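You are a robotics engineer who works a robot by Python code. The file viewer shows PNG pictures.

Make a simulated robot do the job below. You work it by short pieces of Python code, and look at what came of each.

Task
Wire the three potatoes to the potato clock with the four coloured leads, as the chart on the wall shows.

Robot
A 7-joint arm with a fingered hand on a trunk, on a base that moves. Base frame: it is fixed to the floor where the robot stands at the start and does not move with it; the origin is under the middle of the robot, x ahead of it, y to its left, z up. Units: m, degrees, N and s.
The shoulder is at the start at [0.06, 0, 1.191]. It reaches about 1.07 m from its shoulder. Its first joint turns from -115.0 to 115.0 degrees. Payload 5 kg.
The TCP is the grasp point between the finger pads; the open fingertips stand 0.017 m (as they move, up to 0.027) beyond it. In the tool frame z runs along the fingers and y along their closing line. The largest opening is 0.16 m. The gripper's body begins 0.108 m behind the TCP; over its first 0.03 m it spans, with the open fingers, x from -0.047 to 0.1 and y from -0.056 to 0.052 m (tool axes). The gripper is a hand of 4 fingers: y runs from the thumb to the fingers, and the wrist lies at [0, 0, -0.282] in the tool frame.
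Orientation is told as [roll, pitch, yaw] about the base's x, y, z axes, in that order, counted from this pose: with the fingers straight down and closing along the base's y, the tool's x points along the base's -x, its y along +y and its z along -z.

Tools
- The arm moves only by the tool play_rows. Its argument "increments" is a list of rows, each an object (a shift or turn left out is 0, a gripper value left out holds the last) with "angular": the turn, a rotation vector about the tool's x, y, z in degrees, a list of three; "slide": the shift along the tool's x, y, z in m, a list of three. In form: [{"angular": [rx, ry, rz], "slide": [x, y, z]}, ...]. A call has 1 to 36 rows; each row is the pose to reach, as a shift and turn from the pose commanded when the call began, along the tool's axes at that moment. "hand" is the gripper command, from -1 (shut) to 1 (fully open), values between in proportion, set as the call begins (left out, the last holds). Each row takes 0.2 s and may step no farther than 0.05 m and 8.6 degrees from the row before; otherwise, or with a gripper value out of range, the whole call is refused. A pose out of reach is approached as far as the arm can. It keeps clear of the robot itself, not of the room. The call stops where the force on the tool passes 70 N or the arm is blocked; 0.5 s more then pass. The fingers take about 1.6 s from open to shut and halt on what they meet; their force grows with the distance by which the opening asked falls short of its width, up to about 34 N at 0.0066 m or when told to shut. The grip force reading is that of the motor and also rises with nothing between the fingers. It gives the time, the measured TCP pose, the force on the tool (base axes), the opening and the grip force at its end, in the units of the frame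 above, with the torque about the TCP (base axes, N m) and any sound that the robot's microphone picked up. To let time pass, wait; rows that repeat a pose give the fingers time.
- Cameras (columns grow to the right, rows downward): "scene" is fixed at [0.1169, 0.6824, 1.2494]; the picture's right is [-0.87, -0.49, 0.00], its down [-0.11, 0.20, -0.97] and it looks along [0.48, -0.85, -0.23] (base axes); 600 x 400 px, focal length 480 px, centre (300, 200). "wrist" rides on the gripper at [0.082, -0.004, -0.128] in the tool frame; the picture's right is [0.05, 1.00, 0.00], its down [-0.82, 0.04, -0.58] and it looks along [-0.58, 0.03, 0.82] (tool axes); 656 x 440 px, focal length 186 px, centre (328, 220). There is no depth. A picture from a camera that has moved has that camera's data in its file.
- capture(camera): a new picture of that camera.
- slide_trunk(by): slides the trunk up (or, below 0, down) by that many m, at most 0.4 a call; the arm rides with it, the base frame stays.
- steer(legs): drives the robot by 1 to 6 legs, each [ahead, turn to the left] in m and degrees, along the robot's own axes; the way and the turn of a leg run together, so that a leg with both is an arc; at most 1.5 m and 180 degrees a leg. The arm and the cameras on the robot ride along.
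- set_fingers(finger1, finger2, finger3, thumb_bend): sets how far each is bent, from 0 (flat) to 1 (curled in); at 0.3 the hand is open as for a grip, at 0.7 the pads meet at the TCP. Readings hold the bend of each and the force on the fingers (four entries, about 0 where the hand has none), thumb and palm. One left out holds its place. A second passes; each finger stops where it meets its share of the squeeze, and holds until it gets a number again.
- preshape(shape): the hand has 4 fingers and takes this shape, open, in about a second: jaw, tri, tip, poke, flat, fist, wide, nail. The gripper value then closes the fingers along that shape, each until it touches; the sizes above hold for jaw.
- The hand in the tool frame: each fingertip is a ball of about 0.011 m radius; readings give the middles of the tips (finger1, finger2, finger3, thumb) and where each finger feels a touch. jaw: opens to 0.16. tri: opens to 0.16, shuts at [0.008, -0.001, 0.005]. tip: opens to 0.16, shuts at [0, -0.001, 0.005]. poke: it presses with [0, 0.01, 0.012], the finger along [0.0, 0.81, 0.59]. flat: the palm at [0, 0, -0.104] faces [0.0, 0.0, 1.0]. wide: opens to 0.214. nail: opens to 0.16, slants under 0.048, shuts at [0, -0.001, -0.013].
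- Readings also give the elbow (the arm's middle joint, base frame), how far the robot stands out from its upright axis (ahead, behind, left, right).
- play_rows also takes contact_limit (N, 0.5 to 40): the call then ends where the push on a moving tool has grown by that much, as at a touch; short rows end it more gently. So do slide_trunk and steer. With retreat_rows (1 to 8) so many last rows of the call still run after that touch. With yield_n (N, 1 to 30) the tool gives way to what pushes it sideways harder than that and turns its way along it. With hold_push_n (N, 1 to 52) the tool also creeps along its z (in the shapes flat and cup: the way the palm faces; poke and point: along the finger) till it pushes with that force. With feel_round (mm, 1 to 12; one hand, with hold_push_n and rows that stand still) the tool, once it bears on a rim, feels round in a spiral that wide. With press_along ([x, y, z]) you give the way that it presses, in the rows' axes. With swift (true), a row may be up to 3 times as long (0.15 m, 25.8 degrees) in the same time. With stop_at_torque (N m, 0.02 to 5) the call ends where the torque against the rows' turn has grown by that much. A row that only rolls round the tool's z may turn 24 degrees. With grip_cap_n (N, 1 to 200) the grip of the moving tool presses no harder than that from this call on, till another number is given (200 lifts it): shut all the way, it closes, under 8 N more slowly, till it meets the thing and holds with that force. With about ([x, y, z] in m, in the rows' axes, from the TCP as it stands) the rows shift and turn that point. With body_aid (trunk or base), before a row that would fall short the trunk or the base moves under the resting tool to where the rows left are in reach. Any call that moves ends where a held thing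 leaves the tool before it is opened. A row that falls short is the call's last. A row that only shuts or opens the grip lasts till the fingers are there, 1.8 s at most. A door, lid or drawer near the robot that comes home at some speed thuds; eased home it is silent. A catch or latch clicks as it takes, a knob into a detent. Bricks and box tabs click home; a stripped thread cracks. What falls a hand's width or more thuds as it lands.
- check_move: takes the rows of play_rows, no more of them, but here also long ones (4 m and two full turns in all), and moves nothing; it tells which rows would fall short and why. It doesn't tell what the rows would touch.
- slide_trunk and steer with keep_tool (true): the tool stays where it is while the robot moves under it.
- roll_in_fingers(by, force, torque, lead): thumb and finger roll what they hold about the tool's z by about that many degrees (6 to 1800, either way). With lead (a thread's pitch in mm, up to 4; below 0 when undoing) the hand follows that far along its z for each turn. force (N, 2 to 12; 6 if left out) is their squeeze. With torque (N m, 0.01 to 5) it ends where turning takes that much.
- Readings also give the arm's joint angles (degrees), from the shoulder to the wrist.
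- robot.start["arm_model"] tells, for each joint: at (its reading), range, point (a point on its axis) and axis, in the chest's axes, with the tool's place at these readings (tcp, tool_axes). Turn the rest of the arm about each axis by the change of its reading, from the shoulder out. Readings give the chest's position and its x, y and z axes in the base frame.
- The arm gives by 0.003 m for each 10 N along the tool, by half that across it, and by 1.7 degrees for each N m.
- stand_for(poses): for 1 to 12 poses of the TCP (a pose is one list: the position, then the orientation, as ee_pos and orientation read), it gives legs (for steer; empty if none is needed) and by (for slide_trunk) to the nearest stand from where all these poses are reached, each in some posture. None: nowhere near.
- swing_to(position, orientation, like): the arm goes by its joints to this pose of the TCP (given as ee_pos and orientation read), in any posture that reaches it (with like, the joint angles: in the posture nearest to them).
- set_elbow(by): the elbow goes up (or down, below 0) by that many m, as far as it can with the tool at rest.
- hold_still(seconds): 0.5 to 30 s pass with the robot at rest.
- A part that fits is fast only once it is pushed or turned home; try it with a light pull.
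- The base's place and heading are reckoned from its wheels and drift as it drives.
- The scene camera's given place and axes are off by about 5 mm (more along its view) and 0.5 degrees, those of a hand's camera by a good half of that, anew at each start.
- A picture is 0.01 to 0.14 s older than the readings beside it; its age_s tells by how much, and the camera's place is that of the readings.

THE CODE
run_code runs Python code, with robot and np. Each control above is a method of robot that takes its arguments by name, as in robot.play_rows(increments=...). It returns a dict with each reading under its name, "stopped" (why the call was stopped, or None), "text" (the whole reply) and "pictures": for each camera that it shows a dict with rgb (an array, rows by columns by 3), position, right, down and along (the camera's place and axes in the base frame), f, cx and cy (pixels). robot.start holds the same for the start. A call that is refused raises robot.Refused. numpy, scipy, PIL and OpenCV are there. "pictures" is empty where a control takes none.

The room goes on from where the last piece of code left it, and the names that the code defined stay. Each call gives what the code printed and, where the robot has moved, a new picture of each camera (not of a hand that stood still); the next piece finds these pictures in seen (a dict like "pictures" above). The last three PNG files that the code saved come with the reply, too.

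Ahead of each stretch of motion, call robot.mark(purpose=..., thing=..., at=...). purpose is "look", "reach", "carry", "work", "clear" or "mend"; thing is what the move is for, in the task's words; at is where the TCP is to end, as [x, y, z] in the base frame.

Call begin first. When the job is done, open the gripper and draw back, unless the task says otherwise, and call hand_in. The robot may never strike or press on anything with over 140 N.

Request:
begin()

```text
The code runs in /workdir/runs/start0.
clock: 0.0
ee_pos: [0.4202, -0.3466, 1.2454]
orientation: [0.0, -0.1, 0.0]
wrist_force: [-0.1, 0.8, 0.8]
moment: [-0.01, 0.01, 0.0]
gripper_width: 0.16
grasp_force: 0.0
shape: jaw
bend: [0.3, 0.3, 0.3, 0.3]
finger forces: [0.0, 0.0, 0.1, 0.0, 0.1, 0.1]
fingertips: [[0.0299, 0.0905, 0.007], [0.0002, 0.0901, 0.0062], [-0.0299, 0.0896, 0.0062], [-0.0002, -0.0926, 0.0039]]
joint angles: [48.8, 10.1, 5.6, 91.1, -29.3, 94.2, -161.3]
elbow: [0.132, -0.0769, 1.5662]
trunk travel left (down, up): [-0.8, 0.19]
robot x, y, heading: [0.0022, -0.001, -0.1]
stands out: [0.482, 0.302, 0.345, 0.455]
chest position: [-0.0006, 0.0001, 1.1904]
chest axes: [[1.0, 0.0, 0.0], [0.0, 1.0, 0.0], [0.0, 0.0, 1.0]]
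at 0 s; pictures: scene, wrist
```

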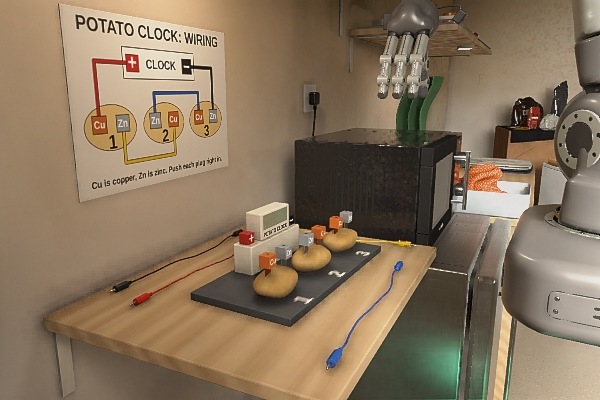

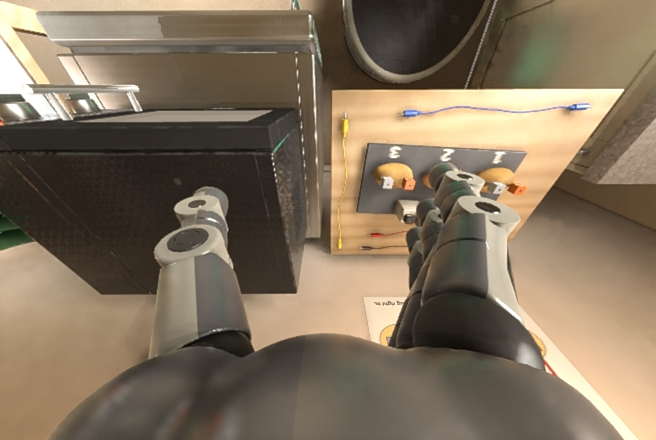

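```python
from PIL import Image
import cv2, json
s=robot.start
print(s.keys())
for k,v in s.items():
    if k not in('pictures','text'): print(k,v)
for c,p in s['pictures'].items():
    print(c,{k:v for k,v in p.items() if k!='rgb'})
def crop(p,x0,y0,x1,y1,z,name):
    a=p['rgb'] if isinstance(p,dict) else p
    im=Image.fromarray(np.asarray(a).astype(np.uint8)).crop((x0,y0,x1,y1)).resize((int((x1-x0)*z),int((y1-y0)*z)),Image.LANCZOS)
    im.save(name)
P=s['pictures']
crop(P['scene'],50,0,250,210,5,'a.png')
crop(P['scene'],180,180,430,340,6,'b.png')
crop(P['wrist'],320,80,630,270,5,'c.png')
```

```text
dict_keys(['stopped', 'text', 'clock', 'ee_pos', 'orientation', 'wrist_force', 'moment', 'gripper_width', 'grasp_force', 'shape', 'bend', 'finger forces', 'fingertips', 'joint angles', 'elbow', 'trunk travel left (down, up)', 'robot x, y, heading', 'stands out', 'chest position', 'chest axes', 'pictures', 'arm_model'])
stopped None
clock 0.0
ee_pos [0.4202, -0.3466, 1.2454]
orientation [0.0, -0.1, 0.0]
wrist_force [-0.1, 0.8, 0.8]
moment [-0.01, 0.01, 0.0]
gripper_width 0.16
grasp_force 0.0
shape jaw
bend [0.3, 0.3, 0.3, 0.3]
finger forces [0.0, 0.0, 0.1, 0.0, 0.1, 0.1]
fingertips [[0.0299, 0.0905, 0.007], [0.0002, 0.0901, 0.0062], [-0.0299, 0.0896, 0.0062], [-0.0002, -0.0926, 0.0039]]
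joint angles [48.8, 10.1, 5.6, 91.1, -29.3, 94.2, -161.3]
elbow [0.132, -0.0769, 1.5662]
trunk travel left (down, up) [-0.8, 0.19]
robot x, y, heading [0.0022, -0.001, -0.1]
stands out [0.482, 0.302, 0.345, 0.455]
chest position [-0.0006, 0.0001, 1.1904]
chest axes [[1.0, 0.0, 0.0], [0.0, 1.0, 0.0], [0.0, 0.0, 1.0]]
arm_model {'at': [48.77, 10.13, 5.62, 91.15, -29.32, 94.24, -161.32], 'range': [[-112.0, 112.0], [-18.0, 155.0], [-147.0, 147.0], [2.0, 147.0], [-164.0, 164.0], [-164.0, 164.0], [-172.0, 172.0]], 'point': [[0.06, 0.0, -0.0999], [0.06, 0.0, 0.0001], [0.0734, -0.0153, 0.1143], [0.1332, -0.0777, 0.374], [0.2286, -0.1677, 0.3883], [0.4203, -0.3466, 0.3363], [0.4203, -0.3466, 0.2663]], 'axis': [[0.0, 0.0, -1.0], [0.752, 0.6591, 0.0], [0.1159, -0.1322, 0.9844], [0.6848, 0.7285, 0.0172], [0.717, -0.6694, -0.1947], [0.8204, 0.277, -0.5002], [0.0, -0.0001, -1.0]], 'slides': [False, False, False, False, False, False, False], 'tcp': [0.4203, -0.3466, 0.0545], 'tool_axes': [[-1.0, 0.0004, 0.0], [0.0004, 1.0, -0.0001], [0.0, -0.0001, -1.0]]}
scene {'position': array([0.1169, 0.6824, 1.2494]), 'right': array([-0.8708, -0.4917,  0.    ]), 'down': array([-0.1113,  0.1971, -0.974 ]), 'along': array([ 0.4789, -0.8482, -0.2263]), 'f': 479.9, 'cx': 300.0, 'cy': 200.0, 'age_s': 0.016}
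wrist {'position': array([ 0.3398, -0.3508,  1.3724]), 'right': array([-5.080e-02,  9.987e-01, -6.000e-04]), 'down': array([0.8155, 0.0419, 0.5773]), 'along': array([ 0.5765,  0.0288, -0.8166]), 'f': 185.6, 'cx': 328.0, 'cy': 220.0, 'age_s': 0.03}
at 0 s; pictures: a.png, b.png, c.png
```

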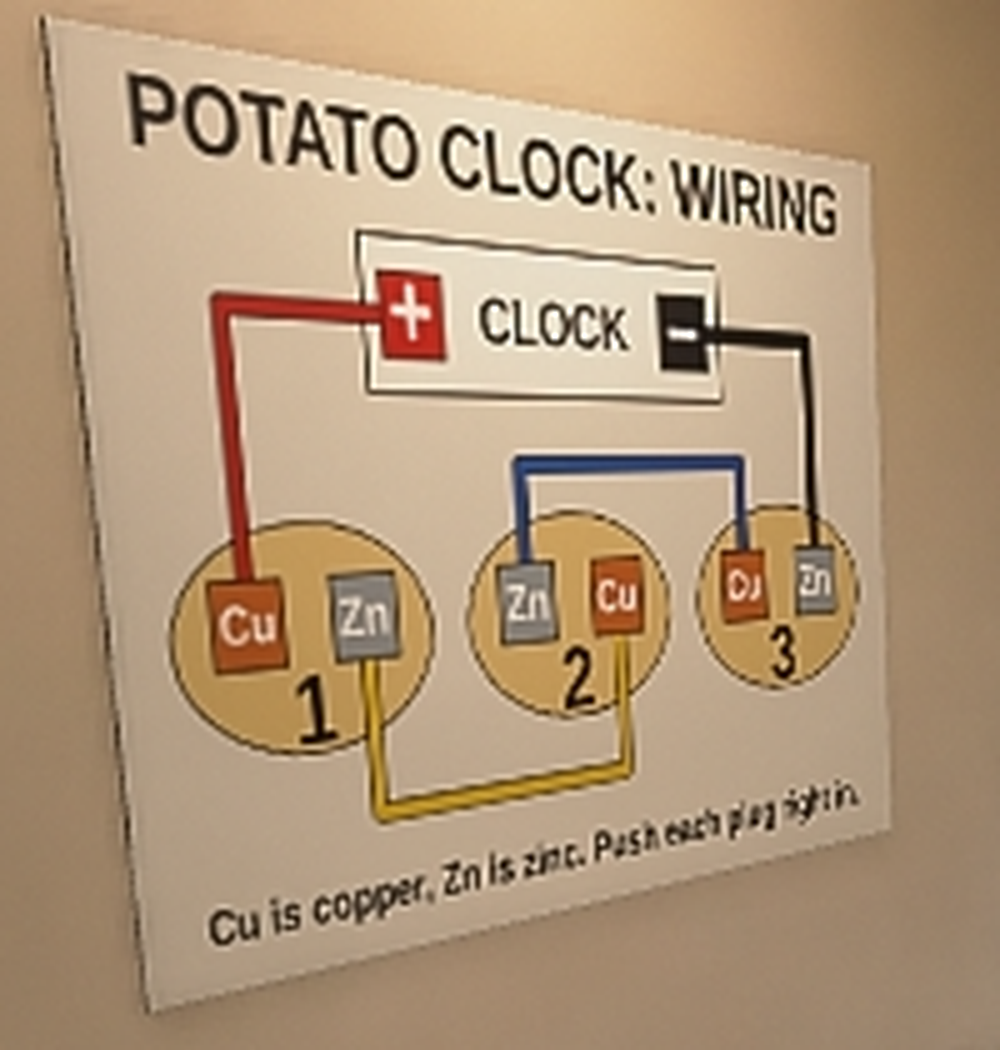

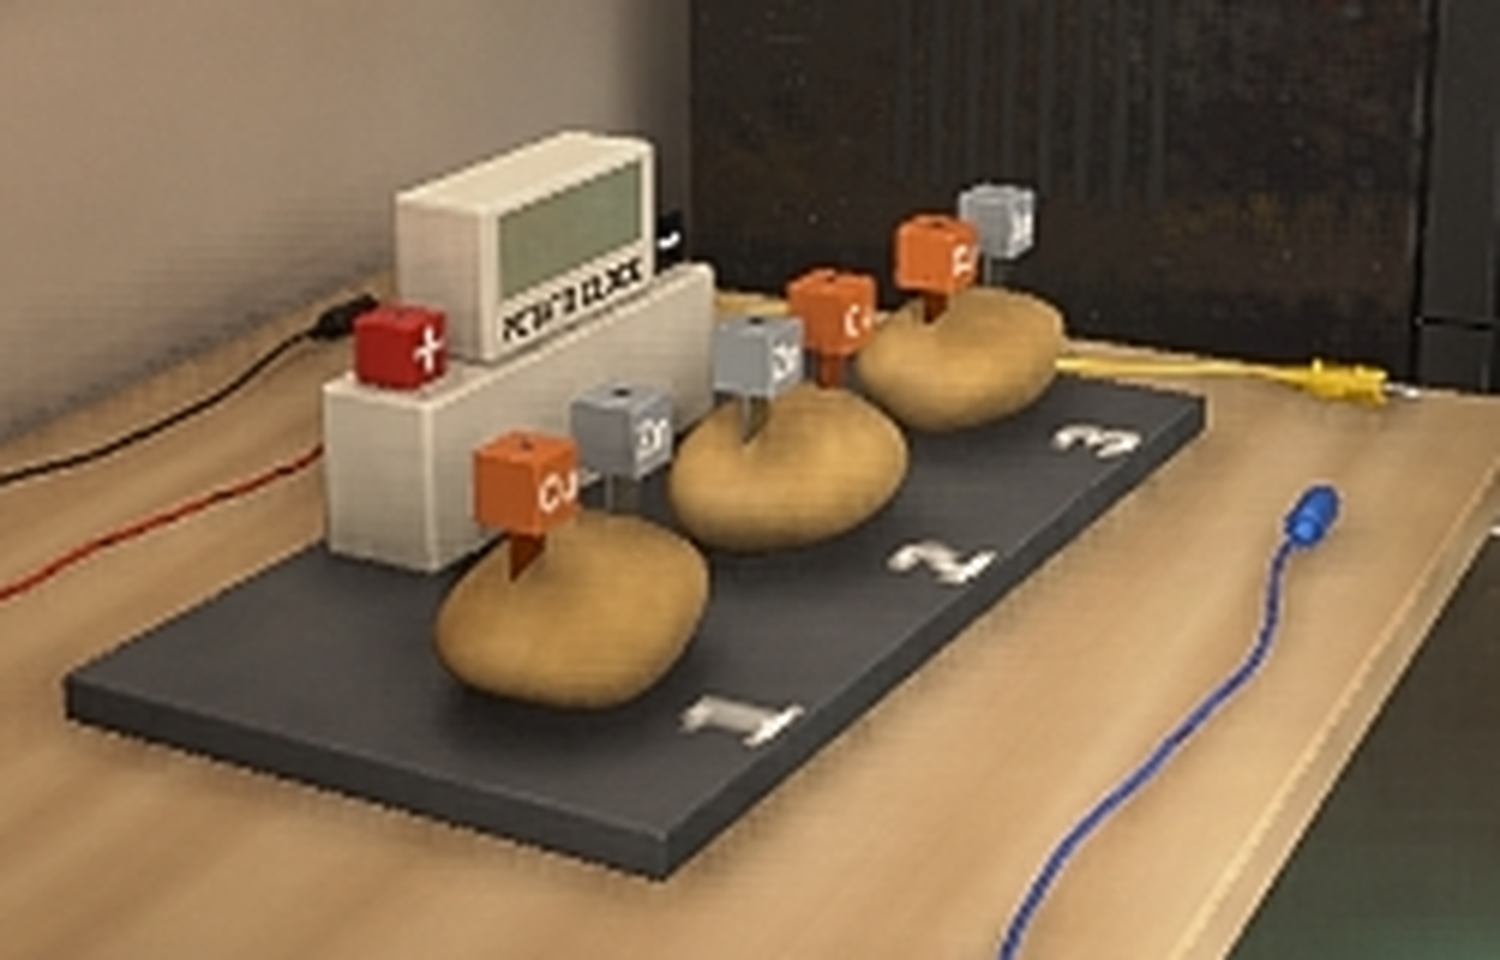

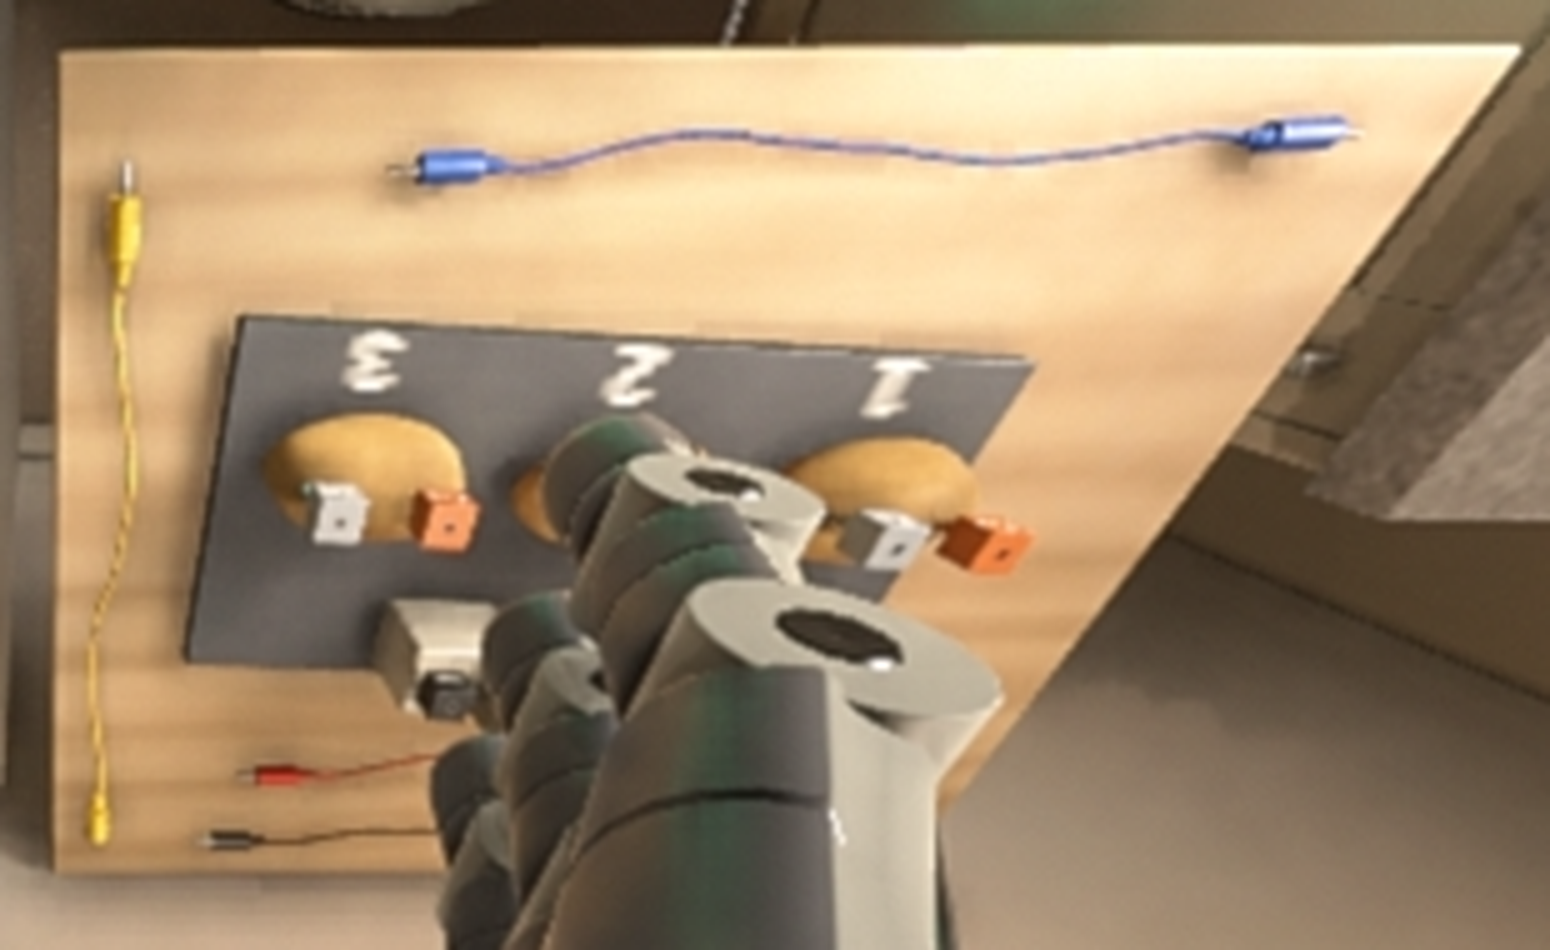

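```python
def ray(p,u,v):
    d=p['along']+p['right']*(u-p['cx'])/p['f']+p['down']*(v-p['cy'])/p['f']
    return np.array(p['position'],float),d/np.linalg.norm(d)
def tri(*obs):
    A=np.zeros((3,3));b=np.zeros(3);R=[]
    for p,u,v in obs:
        o,d=ray(p,u,v);M=np.eye(3)-np.outer(d,d);A+=M;b+=M@o;R.append((o,M))
    x=np.linalg.solve(A,b)
    return x,[round(float(np.linalg.norm(M@(x-o))),4) for o,M in R]
def onz(p,u,v,z):
    o,d=ray(p,u,v);return o+d*(z-o[2])/d[2]
def proj(p,x):
    d=np.array(x)-p['position'];z=d@p['along']
    return np.array([p['cx']+p['f']*(d@p['right'])/z,p['cy']+p['f']*(d@p['down'])/z])
np.set_printoptions(precision=4,suppress=True,linewidth=150)
S0,W0=P['scene'],P['wrist']
sb=lambda u,v:(S0,180+u/6,180+v/6)
wc=lambda u,v:(W0,320+u/5,80+v/5)
for n,a,b in [('Cu1',(526,441),(1003,553)),('Zn1',(622,391),(898,549)),('Cu3',(938,221),(449,527)),('Zn3',(997,190),(340,523)),('boardnear',(665,835),(1033,357)),('boardfar',(1204,397),(243,316)),('ytip',(1420,394),(127,160)),('blue1',(1312,517),(455,167))]:
    print(n,tri(sb(*a),wc(*b)))
print(tri((S0,436,247),wc(62,52)))
crop(S0,30,210,270,350,6,'a.png')
crop(S0,280,230,450,400,6,'b.png')
crop(W0,0,0,656,440,2,'c.png')
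```

```text
Cu1 (array([0.5063, 0.0895, 0.9973]), [0.0035, 0.0035])
Zn1 (array([0.5066, 0.0414, 0.9971]), [0.0033, 0.0033])
Cu3 (array([ 0.5066, -0.162 ,  0.9975]), [0.0036, 0.0036])
Zn3 (array([ 0.507 , -0.2104,  0.9975]), [0.0034, 0.0034])
boardnear (array([0.441 , 0.1279, 0.9194]), [0.0044, 0.0044])
boardfar (array([ 0.4417, -0.2511,  0.921 ]), [0.0045, 0.0045])
ytip (array([ 0.3818, -0.3111,  0.9154]), [0.0036, 0.0036])
blue1 (array([ 0.3768, -0.1704,  0.9157]), [0.0031, 0.0031])
(array([ 0.3463, -0.341 ,  0.9097]), [0.0044, 0.0044])
at 0 s; pictures: a.png, b.png, c.png
```

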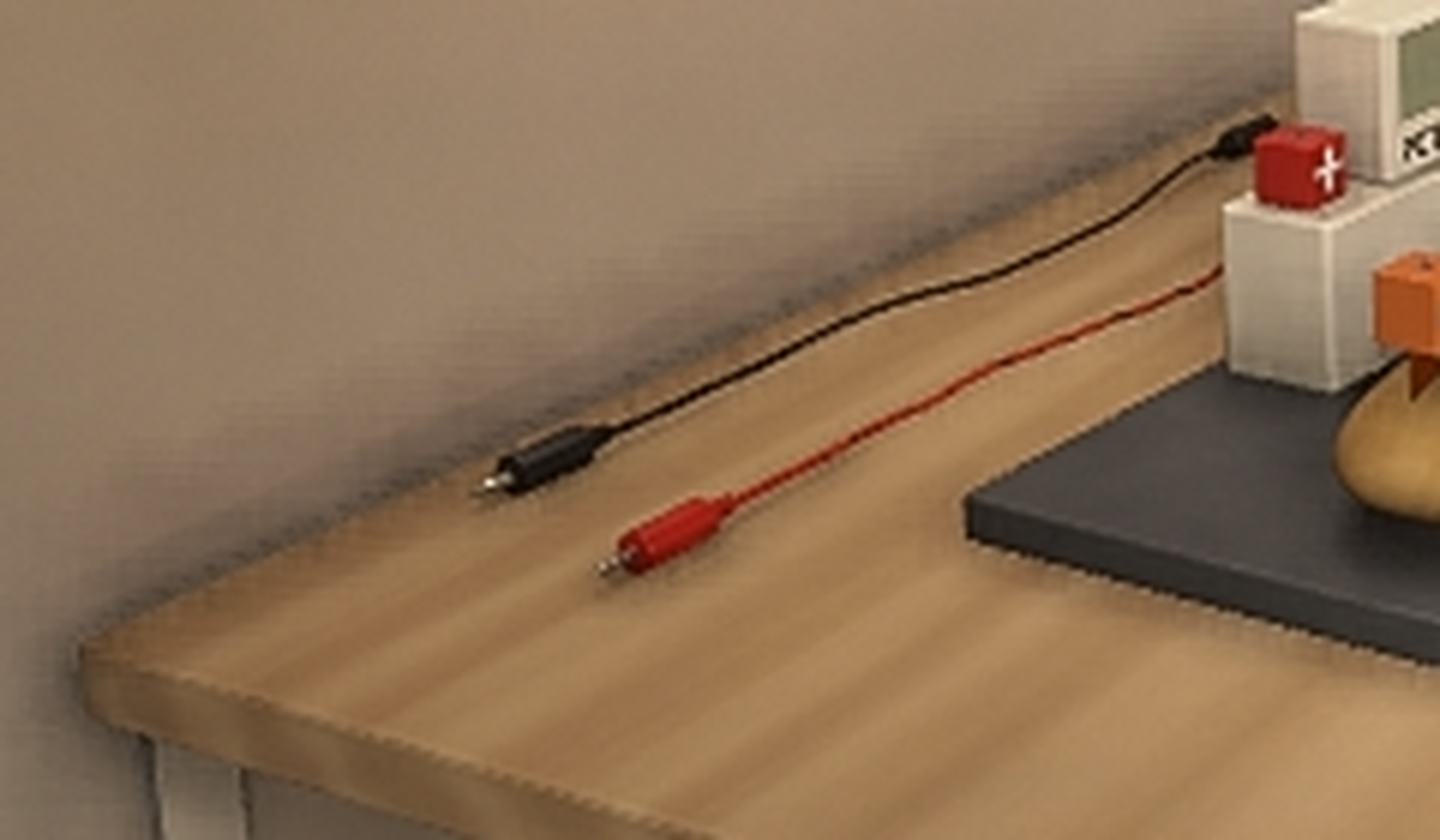

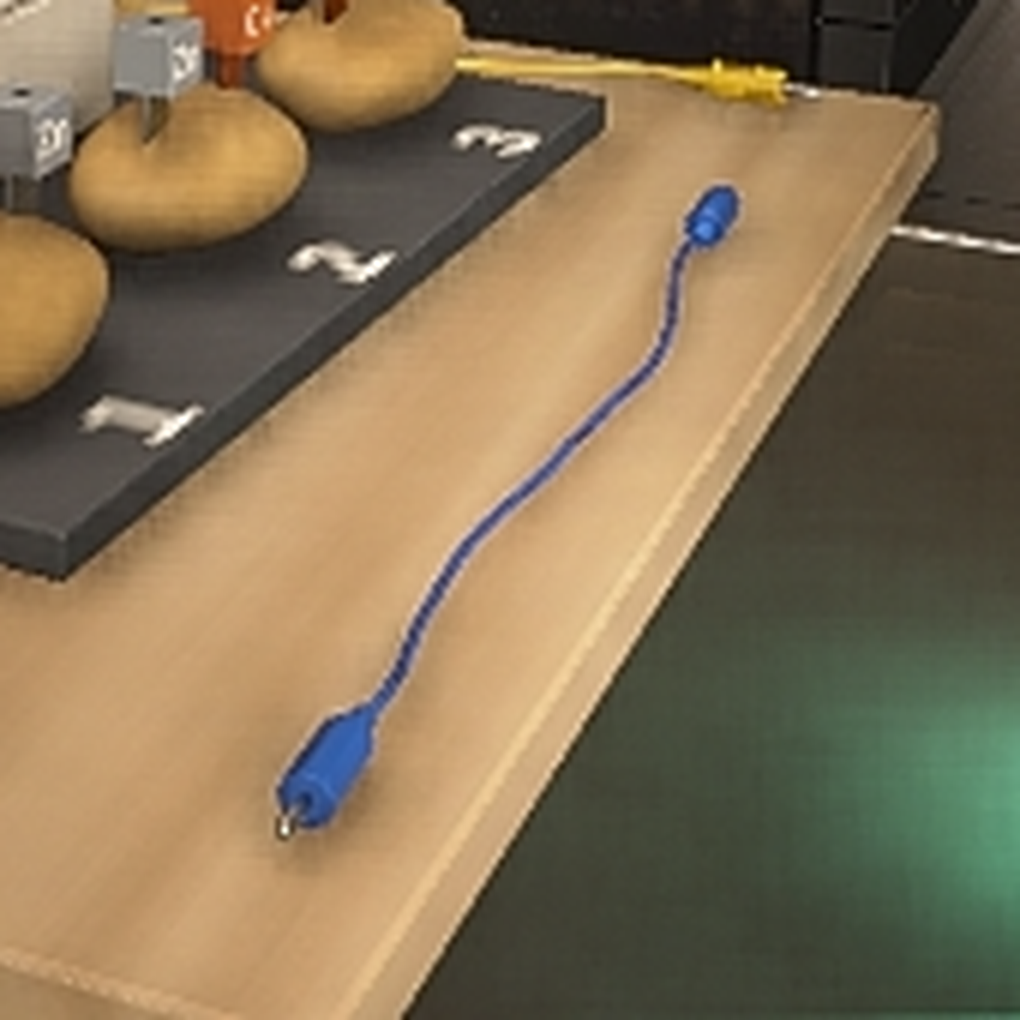

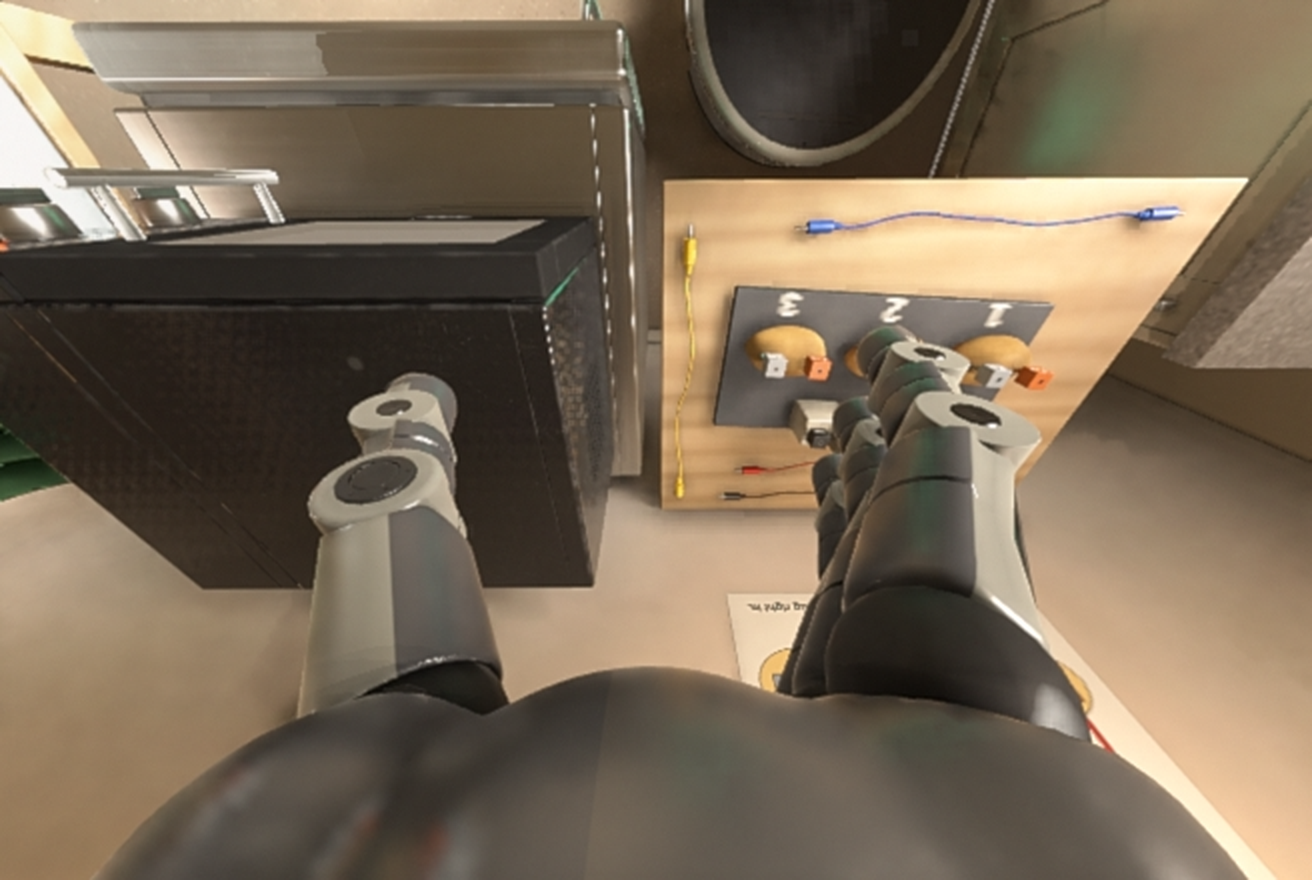

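```python
sa=lambda u,v:(S0,30+u/6,210+v/6)
sb2=lambda u,v:(S0,280+u/6,230+v/6)
zt=0.908;zp=0.915
for n,o in [('blackL tip',sa(483,487)),('blackL front',sa(508,478)),('blackL back',sa(590,443)),('blackL end',sa(612,433)),('redL tip',sa(600,570)),('redL front',sa(630,555)),('redL back',sa(708,513)),('redL end',sa(732,503)),('blackR',sa(1245,137)),
  ('blueL tip',sb2(284,830)),('blueL front',sb2(303,800)),('blueL back',sb2(352,735)),
  ('w blueL tip',wc(1362,132)),('w blueL front',wc(1340,130)),('w blueL back',wc(1272,135)),('w blueL end',wc(1245,138)),
  ('w blueR tip',wc(390,172)),('w blueR front',wc(418,170)),('w blueR back',wc(485,165)),('w blueR end',wc(505,165)),
  ('w yN tip',wc(127,160)),('w yN front',wc(126,196)),('w yN back',wc(124,260)),('w yN end',wc(123,283)),
  ('w yF front',wc(98,842)),('w yF back',wc(99,808)),('w redR tip',wc(238,775)),('w redR front',wc(256,775)),('w redR back',wc(298,775)),
  ('w blkR tip',wc(198,840)),('w blkR front',wc(213,840)),('w blkR back',wc(250,839))]:
    print(n,onz(*o,zp))
for n,o in [('tab farL',sa(82,650)),('tab NR',wc(62,52)),('tab NL',wc(1520,45)),('tab FR',wc(56,872)),('board FL',sb(66,680))]:
    print(n,onz(*o,zt))
for n,o in [('Zn2',sb(757,321)),('Cu2',sb(833,274)),('plus',sb(401,310)),('minus',wc(447,695))]:
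    print(n,onz(*o,0.9973))
print('mw top front corner',tri((S0,421,147),(W0,272,152)))
print('mw top front corner',tri((S0,433,147),(W0,269,126)))
print('mw top back corner',tri((S0,295,141),(W0,297,293)))
print('chart low right',tri((S0,228,166),(W0,364,297)))
```

```text
blackL tip [0.7686 0.1811 0.915 ]
blackL front [0.7675 0.1734 0.915 ]
blackL back [0.7672 0.1444 0.915 ]
blackL end [0.7675 0.1359 0.915 ]
redL tip [0.6976 0.2023 0.915 ]
redL front [0.6978 0.1919 0.915 ]
redL back [0.7    0.1625 0.915 ]
redL end [0.6992 0.1544 0.915 ]
blackR [ 0.7844 -0.1974  0.915 ]
blueL tip [0.3467 0.2072 0.915 ]
blueL front [0.3481 0.1954 0.915 ]
blueL back [0.3499 0.1674 0.915 ]
w blueL tip [0.3417 0.2062 0.915 ]
w blueL front [0.3415 0.1964 0.915 ]
w blueL back [0.3447 0.1693 0.915 ]
w blueL end [0.3463 0.1588 0.915 ]
w blueR tip [ 0.3771 -0.1984  0.915 ]
w blueR front [ 0.3757 -0.1866  0.915 ]
w blueR back [ 0.3724 -0.1584  0.915 ]
w blueR end [ 0.372  -0.1499  0.915 ]
w yN tip [ 0.3784 -0.3119  0.915 ]
w yN front [ 0.392  -0.3109  0.915 ]
w yN back [ 0.4175 -0.3091  0.915 ]
w yN end [ 0.4272 -0.3086  0.915 ]
w yF front [ 0.7782 -0.2895  0.915 ]
w yF back [ 0.7476 -0.2915  0.915 ]
w redR tip [ 0.7149 -0.2051  0.915 ]
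w redR front [ 0.7143 -0.1936  0.915 ]
w redR back [ 0.713  -0.1668  0.915 ]
w blkR tip [ 0.7729 -0.2222  0.915 ]
w blkR front [ 0.7724 -0.2121  0.915 ]
w blkR back [ 0.7702 -0.1873  0.915 ]
tab farL [0.7877 0.2894 0.908 ]
tab NR [ 0.342 -0.342  0.908]
tab NL [0.3094 0.2527 0.908 ]
tab FR [ 0.8154 -0.3156  0.908 ]
board FL [0.6548 0.109  0.908 ]
Zn2 [ 0.5109 -0.0378  0.9973]
Cu2 [ 0.5142 -0.0936  0.9973]
plus [0.6097 0.005  0.9973]
minus [ 0.5913 -0.1374  0.9973]
mw top front corner (array([ 0.4156, -0.4218,  1.117 ]), [0.003, 0.003])
mw top front corner (array([ 0.3857, -0.4206,  1.1189]), [0.0049, 0.0049])
mw top back corner (array([ 0.7432, -0.404 ,  1.1135]), [0.0031, 0.0031])
chart low right (array([ 0.8237, -0.2223,  1.0668]), [0.0026, 0.0026])
at 0 s; pictures: none, as the robot has not moved
```

```python
from scipy.spatial.transform import Rotation as Rot, Slerp
R0=np.diag([-1.,1,-1])
def o2R(o): return Rot.from_euler('xyz',o,degrees=True).as_matrix()@R0
def R2o(R): return Rot.from_matrix(R@R0.T).as_euler('xyz',degrees=True)
def Ryp(yaw,pitch,roll=0): return o2R([roll,pitch,yaw])
AM=s['arm_model']
q0=np.array(AM['at']);PT=np.array(AM['point']);AX=np.array(AM['axis']);AX/=np.linalg.norm(AX,axis=1)[:,None]
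RNG=np.array(AM['range']);T0=np.array(AM['tcp']);TR0=np.array(AM['tool_axes']).T
def fk(q,chest=np.array([0,0,1.1904]),full=False):
    R=np.eye(3);t=np.zeros(3);pts=[];axs=[]
    for i in range(7):
        pts.append(R@PT[i]+t+chest);axs.append(R@AX[i])
        Ri=Rot.from_rotvec(AX[i]*np.radians(q[i]-q0[i])).as_matrix()
        t=t+R@(PT[i]-Ri@PT[i]);R=R@Ri
    p=R@T0+t+chest
    return (p,R@TR0,np.array(pts),np.array(axs)) if full else (p,R@TR0)
print(fk(q0))
G={'redR':([0.713,-0.18,0.92],90),'redL':([0.70,0.177,0.92],-90),'blkR':([0.772,-0.2,0.92],90),'blkL':([0.767,0.16,0.92],-90),'bluL':([0.345,0.183,0.92],-90),'bluR':([0.374,-0.172,0.92],90),'yN':([0.405,-0.31,0.92],0),'yF':([0.763,-0.29,0.92],180)}
SK={'Cu1':[0.5063,0.0895],'Zn1':[0.5066,0.0414],'Zn2':[0.507,-0.036],'Cu2':[0.507,-0.085],'Cu3':[0.5066,-0.162],'Zn3':[0.507,-0.2104],'plus':[0.605,0.005],'minus':[0.595,-0.137]}
print(Ryp(-90,45),Ryp(0,-45))
for n,(p,y) in G.items():
    r=robot.stand_for(poses=[p+list(R2o(Ryp(y,45)))]);print(n,r['text'])
for n,p in SK.items():
    r=robot.stand_for(poses=[p+[1.02]+list(R2o(Ryp(0,-45)))]);print(n,r['text'])
```

```text
(array([ 0.4203, -0.3466,  1.2449]), array([[-1.    ,  0.0004,  0.    ],
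       [ 0.0004,  1.    , -0.0001],
       [ 0.    , -0.0001, -1.    ]]))
[[-0.      1.     -0.    ]
 [ 0.7071  0.      0.7071]
 [ 0.7071  0.     -0.7071]] [[-0.7071  0.      0.7071]
 [ 0.      1.      0.    ]
 [-0.7071  0.     -0.7071]]
redR legs: [[0.075, 0.0]]
by: 0.0
redL legs: [[0.075, 0.0]]
by: 0.0
blkR legs: [[0.15, 0.0]]
by: 0.0
blkL legs: [[0.15, 0.0]]
by: 0.0
bluL legs: []
by: 0.1
bluR legs: []
by: 0.0
yN legs: []
by: 0.0
yF legs: []
by: 0.0
Cu1 legs: [[-0.075, 0.0]]
by: 0.0
Zn1 legs: [[-0.075, 0.0]]
by: 0.0
Zn2 legs: [[-0.075, 0.0]]
by: 0.0
Cu2 legs: [[-0.075, 0.0]]
by: 0.0
Cu3 legs: []
by: -0.1
Zn3 legs: []
by: 0.0
plus legs: []
by: 0.0
minus legs: []
by: 0.0
at 0 s; pictures: scene, wrist
```

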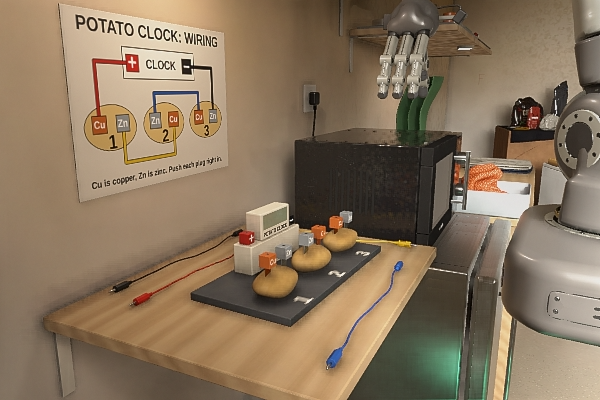

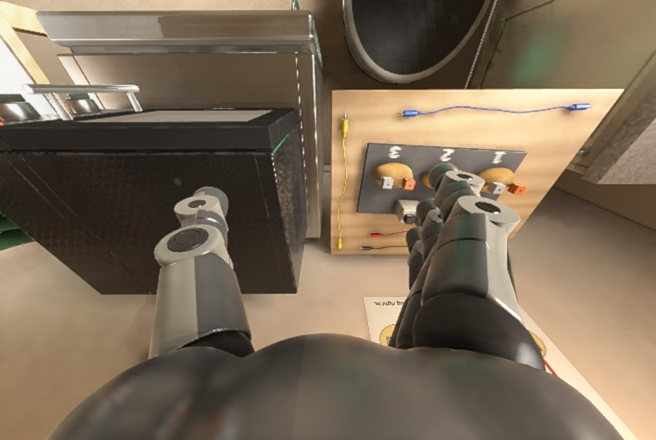

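```python
def rodr(a,t):
    K=np.array([[0,-a[2],a[1]],[a[2],0,-a[0]],[-a[1],a[0],0]]);return np.eye(3)+np.sin(t)*K+(1-np.cos(t))*K@K
def fk(q,cz=1.1904,cx=0.0):
    chest=np.array([cx,0,cz]);R=np.eye(3);t=np.zeros(3);pts=[];axs=[]
    for i in range(7):
        pts.append(R@PT[i]+t+chest);axs.append(R@AX[i])
        Ri=rodr(AX[i],np.radians(q[i]-q0[i]))
        t=t+R@(PT[i]-Ri@PT[i]);R=R@Ri
    return R@T0+t+chest,R@TR0,np.array(pts),np.array(axs)
def ik(p,R,q,cz=1.1904,cx=0.0,it=80,mid=0.0):
    q=np.array(q,float)
    for k in range(it):
        pp,RR,pts,axs=fk(q,cz,cx)
        e=np.r_[np.array(p)-pp,0.3*Rot.from_matrix(R@RR.T).as_rotvec()]
        if np.linalg.norm(e)<2e-4 and (mid==0 or k>it//2): return q,True
        J=np.vstack([np.cross(axs,pp-pts).T,0.3*axs.T])
        Jp=J.T@np.linalg.inv(J@J.T+1e-4*np.eye(6))
        dq=np.degrees(Jp@e)
        if mid and k<=it//2:
            c=RNG.mean(1);h=(RNG[:,1]-RNG[:,0])/2
            dq+=(np.eye(7)-Jp@J)@(-mid*((q-c)/h)**7)
        m=np.abs(dq).max()
        if m>15:dq*=15/m
        q=np.clip(q+dq,RNG[:,0],RNG[:,1])
    return q,False
rng=np.random.default_rng(0)
def sols(p,R,cz,cx=0,n=14):
    out=[]
    for k in range(n):
        q=np.array([rng.uniform(-60,60),rng.uniform(0,80),rng.uniform(-60,60),rng.uniform(40,120),*rng.uniform(-150,150,3)])
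        q,ok=ik(p,R,q,cz,cx,it=50,mid=20)
        if ok: out.append(q)
    return out
import time
t=time.time()
for cz in (1.19,1.37):
  print('cz',cz)
  for n,p,R in [(n,p,Ryp(y,45)) for n,(p,y) in G.items()]+[(n,SK[n]+[1.02],Ryp(0,-45)) for n in ('Cu1','Zn2','Zn3','plus')]:
    o=sols(p,R,cz,n=8)
    o=[q for q in o if abs(q[2])<90]
    print(n,len(o),[np.round(q).astype(int).tolist() for q in o[:3]])
print(time.time()-t)
```

```text
cz 1.19
redR 7 [[11, 59, 20, 78, -93, 83, -163], [8, 58, 16, 78, -89, 81, -163], [-40, 89, -78, 78, 25, 66, 142]]
redL 6 [[-39, 93, -84, 81, 9, -150, -155], [37, 75, 61, 81, -33, 56, -10], [41, 82, 71, 81, -50, 60, -1]]
blkR 6 [[23, 76, 50, 60, 119, -107, 68], [-30, 90, -79, 60, -119, -73, 6], [-30, 97, -90, 60, 31, 79, 138]]
blkL 3 [[10, 66, 13, 61, 17, 74, -45], [18, 69, 31, 61, 0, 70, -35], [28, 77, 54, 61, -28, 68, -20]]
bluL 0 []
bluR 7 [[24, 34, 29, 143, 115, -72, 103], [-41, 37, -37, 143, -69, 31, -120], [-74, 80, -73, 143, 59, 38, 121]]
yN 3 [[-9, 77, -65, 85, -115, -106, 63], [-6, 72, -59, 85, -122, -102, 66], [31, 54, 2, 85, -53, 101, -139]]
yF 7 [[74, 77, 68, 95, 83, -31, -46], [54, 55, 33, 95, -63, -3, 113], [43, 51, 18, 95, 97, 13, -46]]
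Cu1 0 []
Zn2 0 []
Zn3 5 [[-9, 20, -52, 142, -56, -51, -34], [-28, 39, -76, 142, -47, -74, -17], [-21, 28, -66, 142, 95, 61, 121]]
plus 8 [[-6, 15, -5, 139, 4, -22, -82], [-69, 50, -79, 139, 112, 52, 157], [47, 23, 52, 139, -151, 28, 38]]
cz 1.37
redR 6 [[25, 91, 51, 65, 104, -103, 80], [-8, 79, -10, 65, -63, 60, -157], [-36, 105, -75, 65, -113, -62, 8]]
redL 7 [[26, 86, 41, 69, -11, 49, -31], [37, 103, 71, 69, -63, 59, -8], [0, 77, -3, 69, -99, -67, 151]]
blkR 5 [[-22, 106, -78, 43, -117, -71, 19], [10, 90, 27, 43, 123, -86, 61], [-6, 89, -16, 43, 164, -69, 45]]
blkL 6 [[1, 87, -5, 45, -101, -77, 167], [8, 87, 12, 45, 19, 71, -50], [-3, 88, -15, 45, -89, -82, 166]]
bluL 5 [[50, 79, 36, 134, 159, 2, 167], [51, 80, 37, 134, -7, -2, -26], [-25, 69, -23, 134, -45, -85, 100]]
bluR 8 [[-54, 81, -40, 130, -123, -6, -20], [63, 101, 53, 130, 109, -152, 140], [15, 66, 17, 130, 97, -74, 124]]
yN 5 [[57, 86, 45, 73, 154, -115, 133], [-5, 97, -62, 73, -103, -100, 65], [39, 76, 14, 73, -64, 94, -126]]
yF 8 [[33, 71, 4, 84, 119, 27, -72], [16, 73, -19, 84, 117, 42, -57], [58, 81, 39, 84, 9, -10, 26]]
Cu1 4 [[-69, 63, -43, 146, 162, 59, 132], [-84, 79, -54, 146, 5, -62, 11], [-66, 60, -40, 146, 16, -59, -22]]
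Zn2 0 []
Zn3 8 [[54, 46, 13, 137, -22, -48, -91], [1, 56, -38, 137, -19, -80, -41], [-15, 71, -53, 137, -8, -97, -18]]
plus 5 [[-38, 56, -37, 134, 0, -57, -33], [3, 46, 4, 134, 16, -52, -80], [33, 54, 34, 134, 30, -57, -112]]
3.1248202323913574
at 0 s; pictures: none, as the robot has not moved
```

```python
robot.mark(purpose="reach",thing="red lead",at=[0.713,-0.18,0.92])
r=robot.preshape(shape='nail');print(r['text'])
c=robot.capture(camera='scene');crop(c['pictures']['scene'],340,0,480,130,7,'a.png')
```

```text
clock: 0.9
ee_pos: [0.4202, -0.3466, 1.2455]
orientation: [0.0, -0.1, 0.0]
wrist_force: [0.8, 0.3, -0.4]
moment: [-0.01, 0.01, 0.0]
gripper_width: 0.16
grasp_force: 0.1
shape: nail
bend: [0.03, 0.3, 0.03, 0.25]
finger forces: [0.1, 0.1, 0.0, 0.0, 0.0, 0.0]
fingertips: [[0.0299, 0.1229, -0.0146], [0.0002, 0.0901, 0.0062], [-0.03, 0.1231, -0.0136], [-0.0005, -0.0931, 0.0032]]
joint angles: [48.8, 10.1, 5.6, 91.1, -29.3, 94.3, -161.3]
elbow: [0.132, -0.0769, 1.5662]
trunk travel left (down, up): [-0.8, 0.19]
robot x, y, heading: [0.0022, -0.001, -0.1]
stands out: [0.482, 0.302, 0.345, 0.455]
chest position: [-0.0005, 0.0, 1.1904]
chest axes: [[1.0, 0.0, 0.0], [0.0, 1.0, 0.0001], [0.0, -0.0001, 1.0]]
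at 1 s; pictures: scene, wrist, a.png
```

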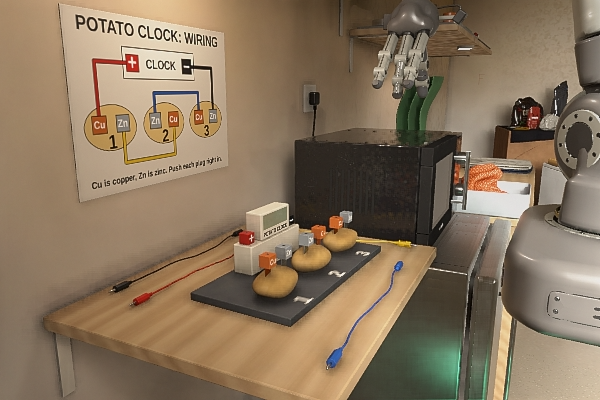

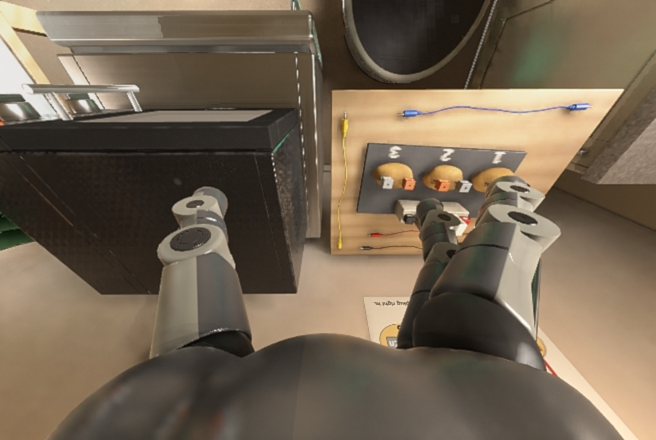

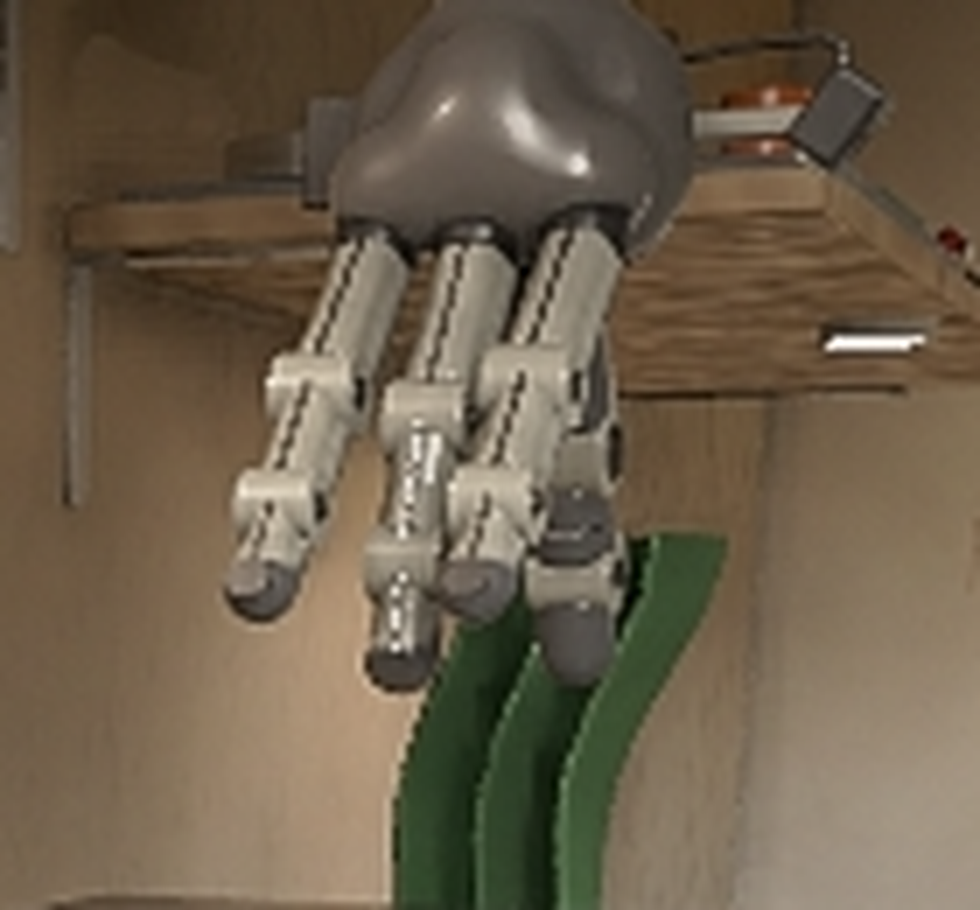

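```python
last=r
CMD=[np.array(r['ee_pos']),o2R(r['orientation'])]
def cur(): return np.array(last['ee_pos']),o2R(last['orientation'])
def path(wps,step=0.035,ang=7.0,start=None,blend=True,ease=True):
    """poses along waypoints, corners rounded"""
    p0,Rr=start if start is not None else CMD
    ps=[np.array(p0,float)]+[np.array(w[0],float) for w in wps];Rs=[Rr]+[w[1] for w in wps]
    L=[max(np.linalg.norm(ps[i+1]-ps[i])/step,np.degrees(Rot.from_matrix(Rs[i].T@Rs[i+1]).magnitude())/ang,1e-3) for i in range(len(wps))]
    T=np.r_[0,np.cumsum(L)];sl=Slerp(T,Rot.from_matrix(Rs));ps=np.array(ps)
    n=int(np.ceil(T[-1]-1e-6))
    if ease and n>=4:
        n+=1;w=np.ones(n);w[0]=0.55;w[-1]=0.45;ts=np.cumsum(w)/w.sum()*T[-1]
    else: ts=np.arange(1,n+1)/n*T[-1]
    f=lambda t:np.array([np.interp(t,T,ps[:,k]) for k in range(3)])
    out=[]
    for t in ts:
        t=min(t,T[-1]);h=min(0.8,t,T[-1]-t) if blend else 0
        p=np.mean([f(t+u*h) for u in np.linspace(-1,1,7)],0)
        out.append((p,sl(t).as_matrix()))
    return out
def rows_of(poses):
    p0,Rr=CMD
    return [{'slide':(Rr.T@(p-p0)).tolist(),'angular':np.degrees(Rot.from_matrix(Rr.T@R).as_rotvec()).tolist()} for p,R in poses]
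KEYS=['clock','ee_pos','orientation','wrist_force','moment','gripper_width','grasp_force','bend','finger forces','fingertips','joint angles']
def show(r,full=False):
    if full: print(r['text']);return
    print('stopped:',r['stopped'])
    std=set(s.keys())
    print('; '.join(f"{k} {r[k]}" for k in KEYS if k in r))
    for k in r:
        if k not in std: print('  ',k,r[k])
def play(poses,quiet=False,**kw):
    global last,CMD
    for i in range(0,len(poses),36):
        ch=poses[i:i+36]
        r=robot.play_rows(increments=rows_of(ch),**kw);last=r
        if r['stopped'] or 'hold_push_n' in kw or 'yield_n' in kw or np.linalg.norm(np.array(r['ee_pos'])-ch[-1][0])>0.006: CMD=list(cur())
        else: CMD=[ch[-1][0].copy(),ch[-1][1].copy()]
        if r['stopped']: break
    if not quiet: show(r)
    return r
def chk(poses):
    k=max(1,int(np.ceil(len(poses)/36)));pp=poses[::-1][::k][::-1]
    print(robot.check_move(increments=rows_of(pp))['text'])
def hv(w): return -1+2*w/0.16
pp=path([([0.60,-0.17,1.17],Ryp(70,0))])
print(len(pp));chk(pp)
chk(path([([0.60,-0.17,1.17],Ryp(70,0)),([0.713,-0.16,1.0],Ryp(90,35)),([0.713,-0.18,0.92],Ryp(90,35))]))
```

```text
12
would fall short: row 11, 12 (row 11: joint 7 at its end (1 is at the shoulder); short by 0.01 m and 3.0 degrees; another posture of the arm reaches the last pose; with body_aid the robot looks for a place from which the rows are in reach)
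fingertips at the last pose, as now bent (base frame): [[0.474, -0.156, 1.184], [0.515, -0.139, 1.163], [0.495, -0.1, 1.184], [0.687, -0.202, 1.165]]
would fall short: row 11, 12, 13, 14, 15, 16 (row 11: joint 7 at its end (1 is at the shoulder); short by 0.023 m and 6.0 degrees; another posture of the arm reaches the last pose; with body_aid the robot looks for a place from which the rows are in reach)
fingertips at the last pose, as now bent (base frame): [[0.59, -0.197, 0.948], [0.623, -0.184, 0.914], [0.59, -0.148, 0.914], [0.806, -0.183, 0.916]]
at 1 s; pictures: scene, wrist
```

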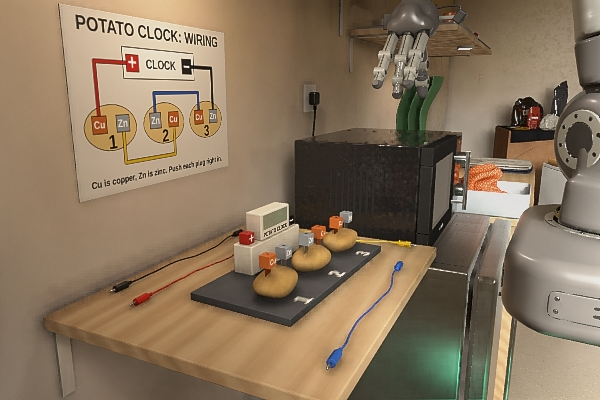

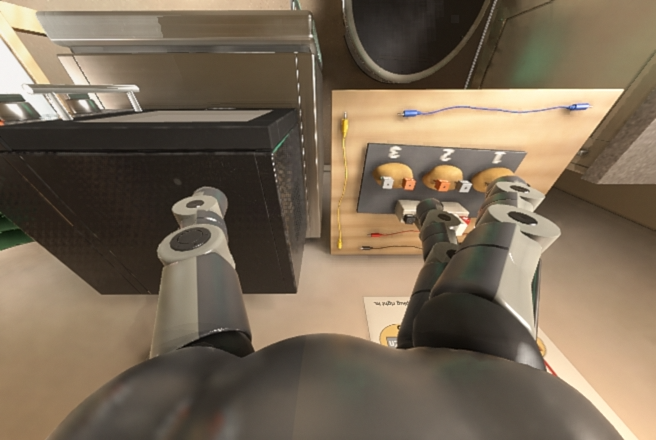

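```python
robot.mark(purpose="reach",thing="leads behind the clock",at=[0.58,-0.25,1.17])
r=play(path([([0.50,-0.28,1.23],Ryp(0,0)),([0.58,-0.25,1.17],Ryp(0,0))],step=0.025),hand=hv(0.03))
show(r,True)
c=robot.capture(camera='wrist');W1=c['pictures']['wrist'];crop(W1,230,150,430,300,7,'a.png')
c=robot.capture(camera='scene');S1=c['pictures']['scene'];crop(S1,270,20,420,150,7,'b.png')
```

```text
stopped: None
clock 3.4; ee_pos [0.5797, -0.249, 1.1689]; orientation [0.0, 0.0, 0.0]; wrist_force [0.1, 0.5, -0.1]; moment [-0.04, 0.03, 0.02]; gripper_width 0.0318; grasp_force 0.0; bend [0.02, 0.68, 0.02, 0.51]; finger forces [0.1, 0.0, 0.0, 0.0, 0.0, 0.0]; fingertips [[0.0305, 0.124, -0.0153], [0.0, 0.0255, -0.0119], [-0.0308, 0.1239, -0.015], [0.0, -0.0311, -0.0142]]; joint angles [34.0, 23.8, 11.3, 83.7, -30.1, 86.8, -137.5]
   joints allow a turn about the tool's z of [360.0, -40.0]
clock: 3.4
ee_pos: [0.5797, -0.249, 1.1689]
orientation: [0.0, 0.0, 0.0]
wrist_force: [0.1, 0.5, -0.1]
moment: [-0.04, 0.03, 0.02]
gripper_width: 0.0318
grasp_force: 0.0
shape: nail
bend: [0.02, 0.68, 0.02, 0.51]
finger forces: [0.1, 0.0, 0.0, 0.0, 0.0, 0.0]
fingertips: [[0.0305, 0.124, -0.0153], [0.0, 0.0255, -0.0119], [-0.0308, 0.1239, -0.015], [0.0, -0.0311, -0.0142]]
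joint angles: [34.0, 23.8, 11.3, 83.7, -30.1, 86.8, -137.5]
elbow: [0.2234, -0.1001, 1.5285]
joints allow a turn about the tool's z of: [360.0, -40.0]
trunk travel left (down, up): [-0.8, 0.19]
robot x, y, heading: [0.0022, -0.001, -0.1]
stands out: [0.648, 0.302, 0.345, 0.345]
chest position: [-0.0005, 0.0001, 1.1904]
chest axes: [[1.0, 0.0, -0.0001], [0.0, 1.0, 0.0], [0.0001, 0.0, 1.0]]
at 3 s; pictures: scene, wrist, a.png, b.png
```

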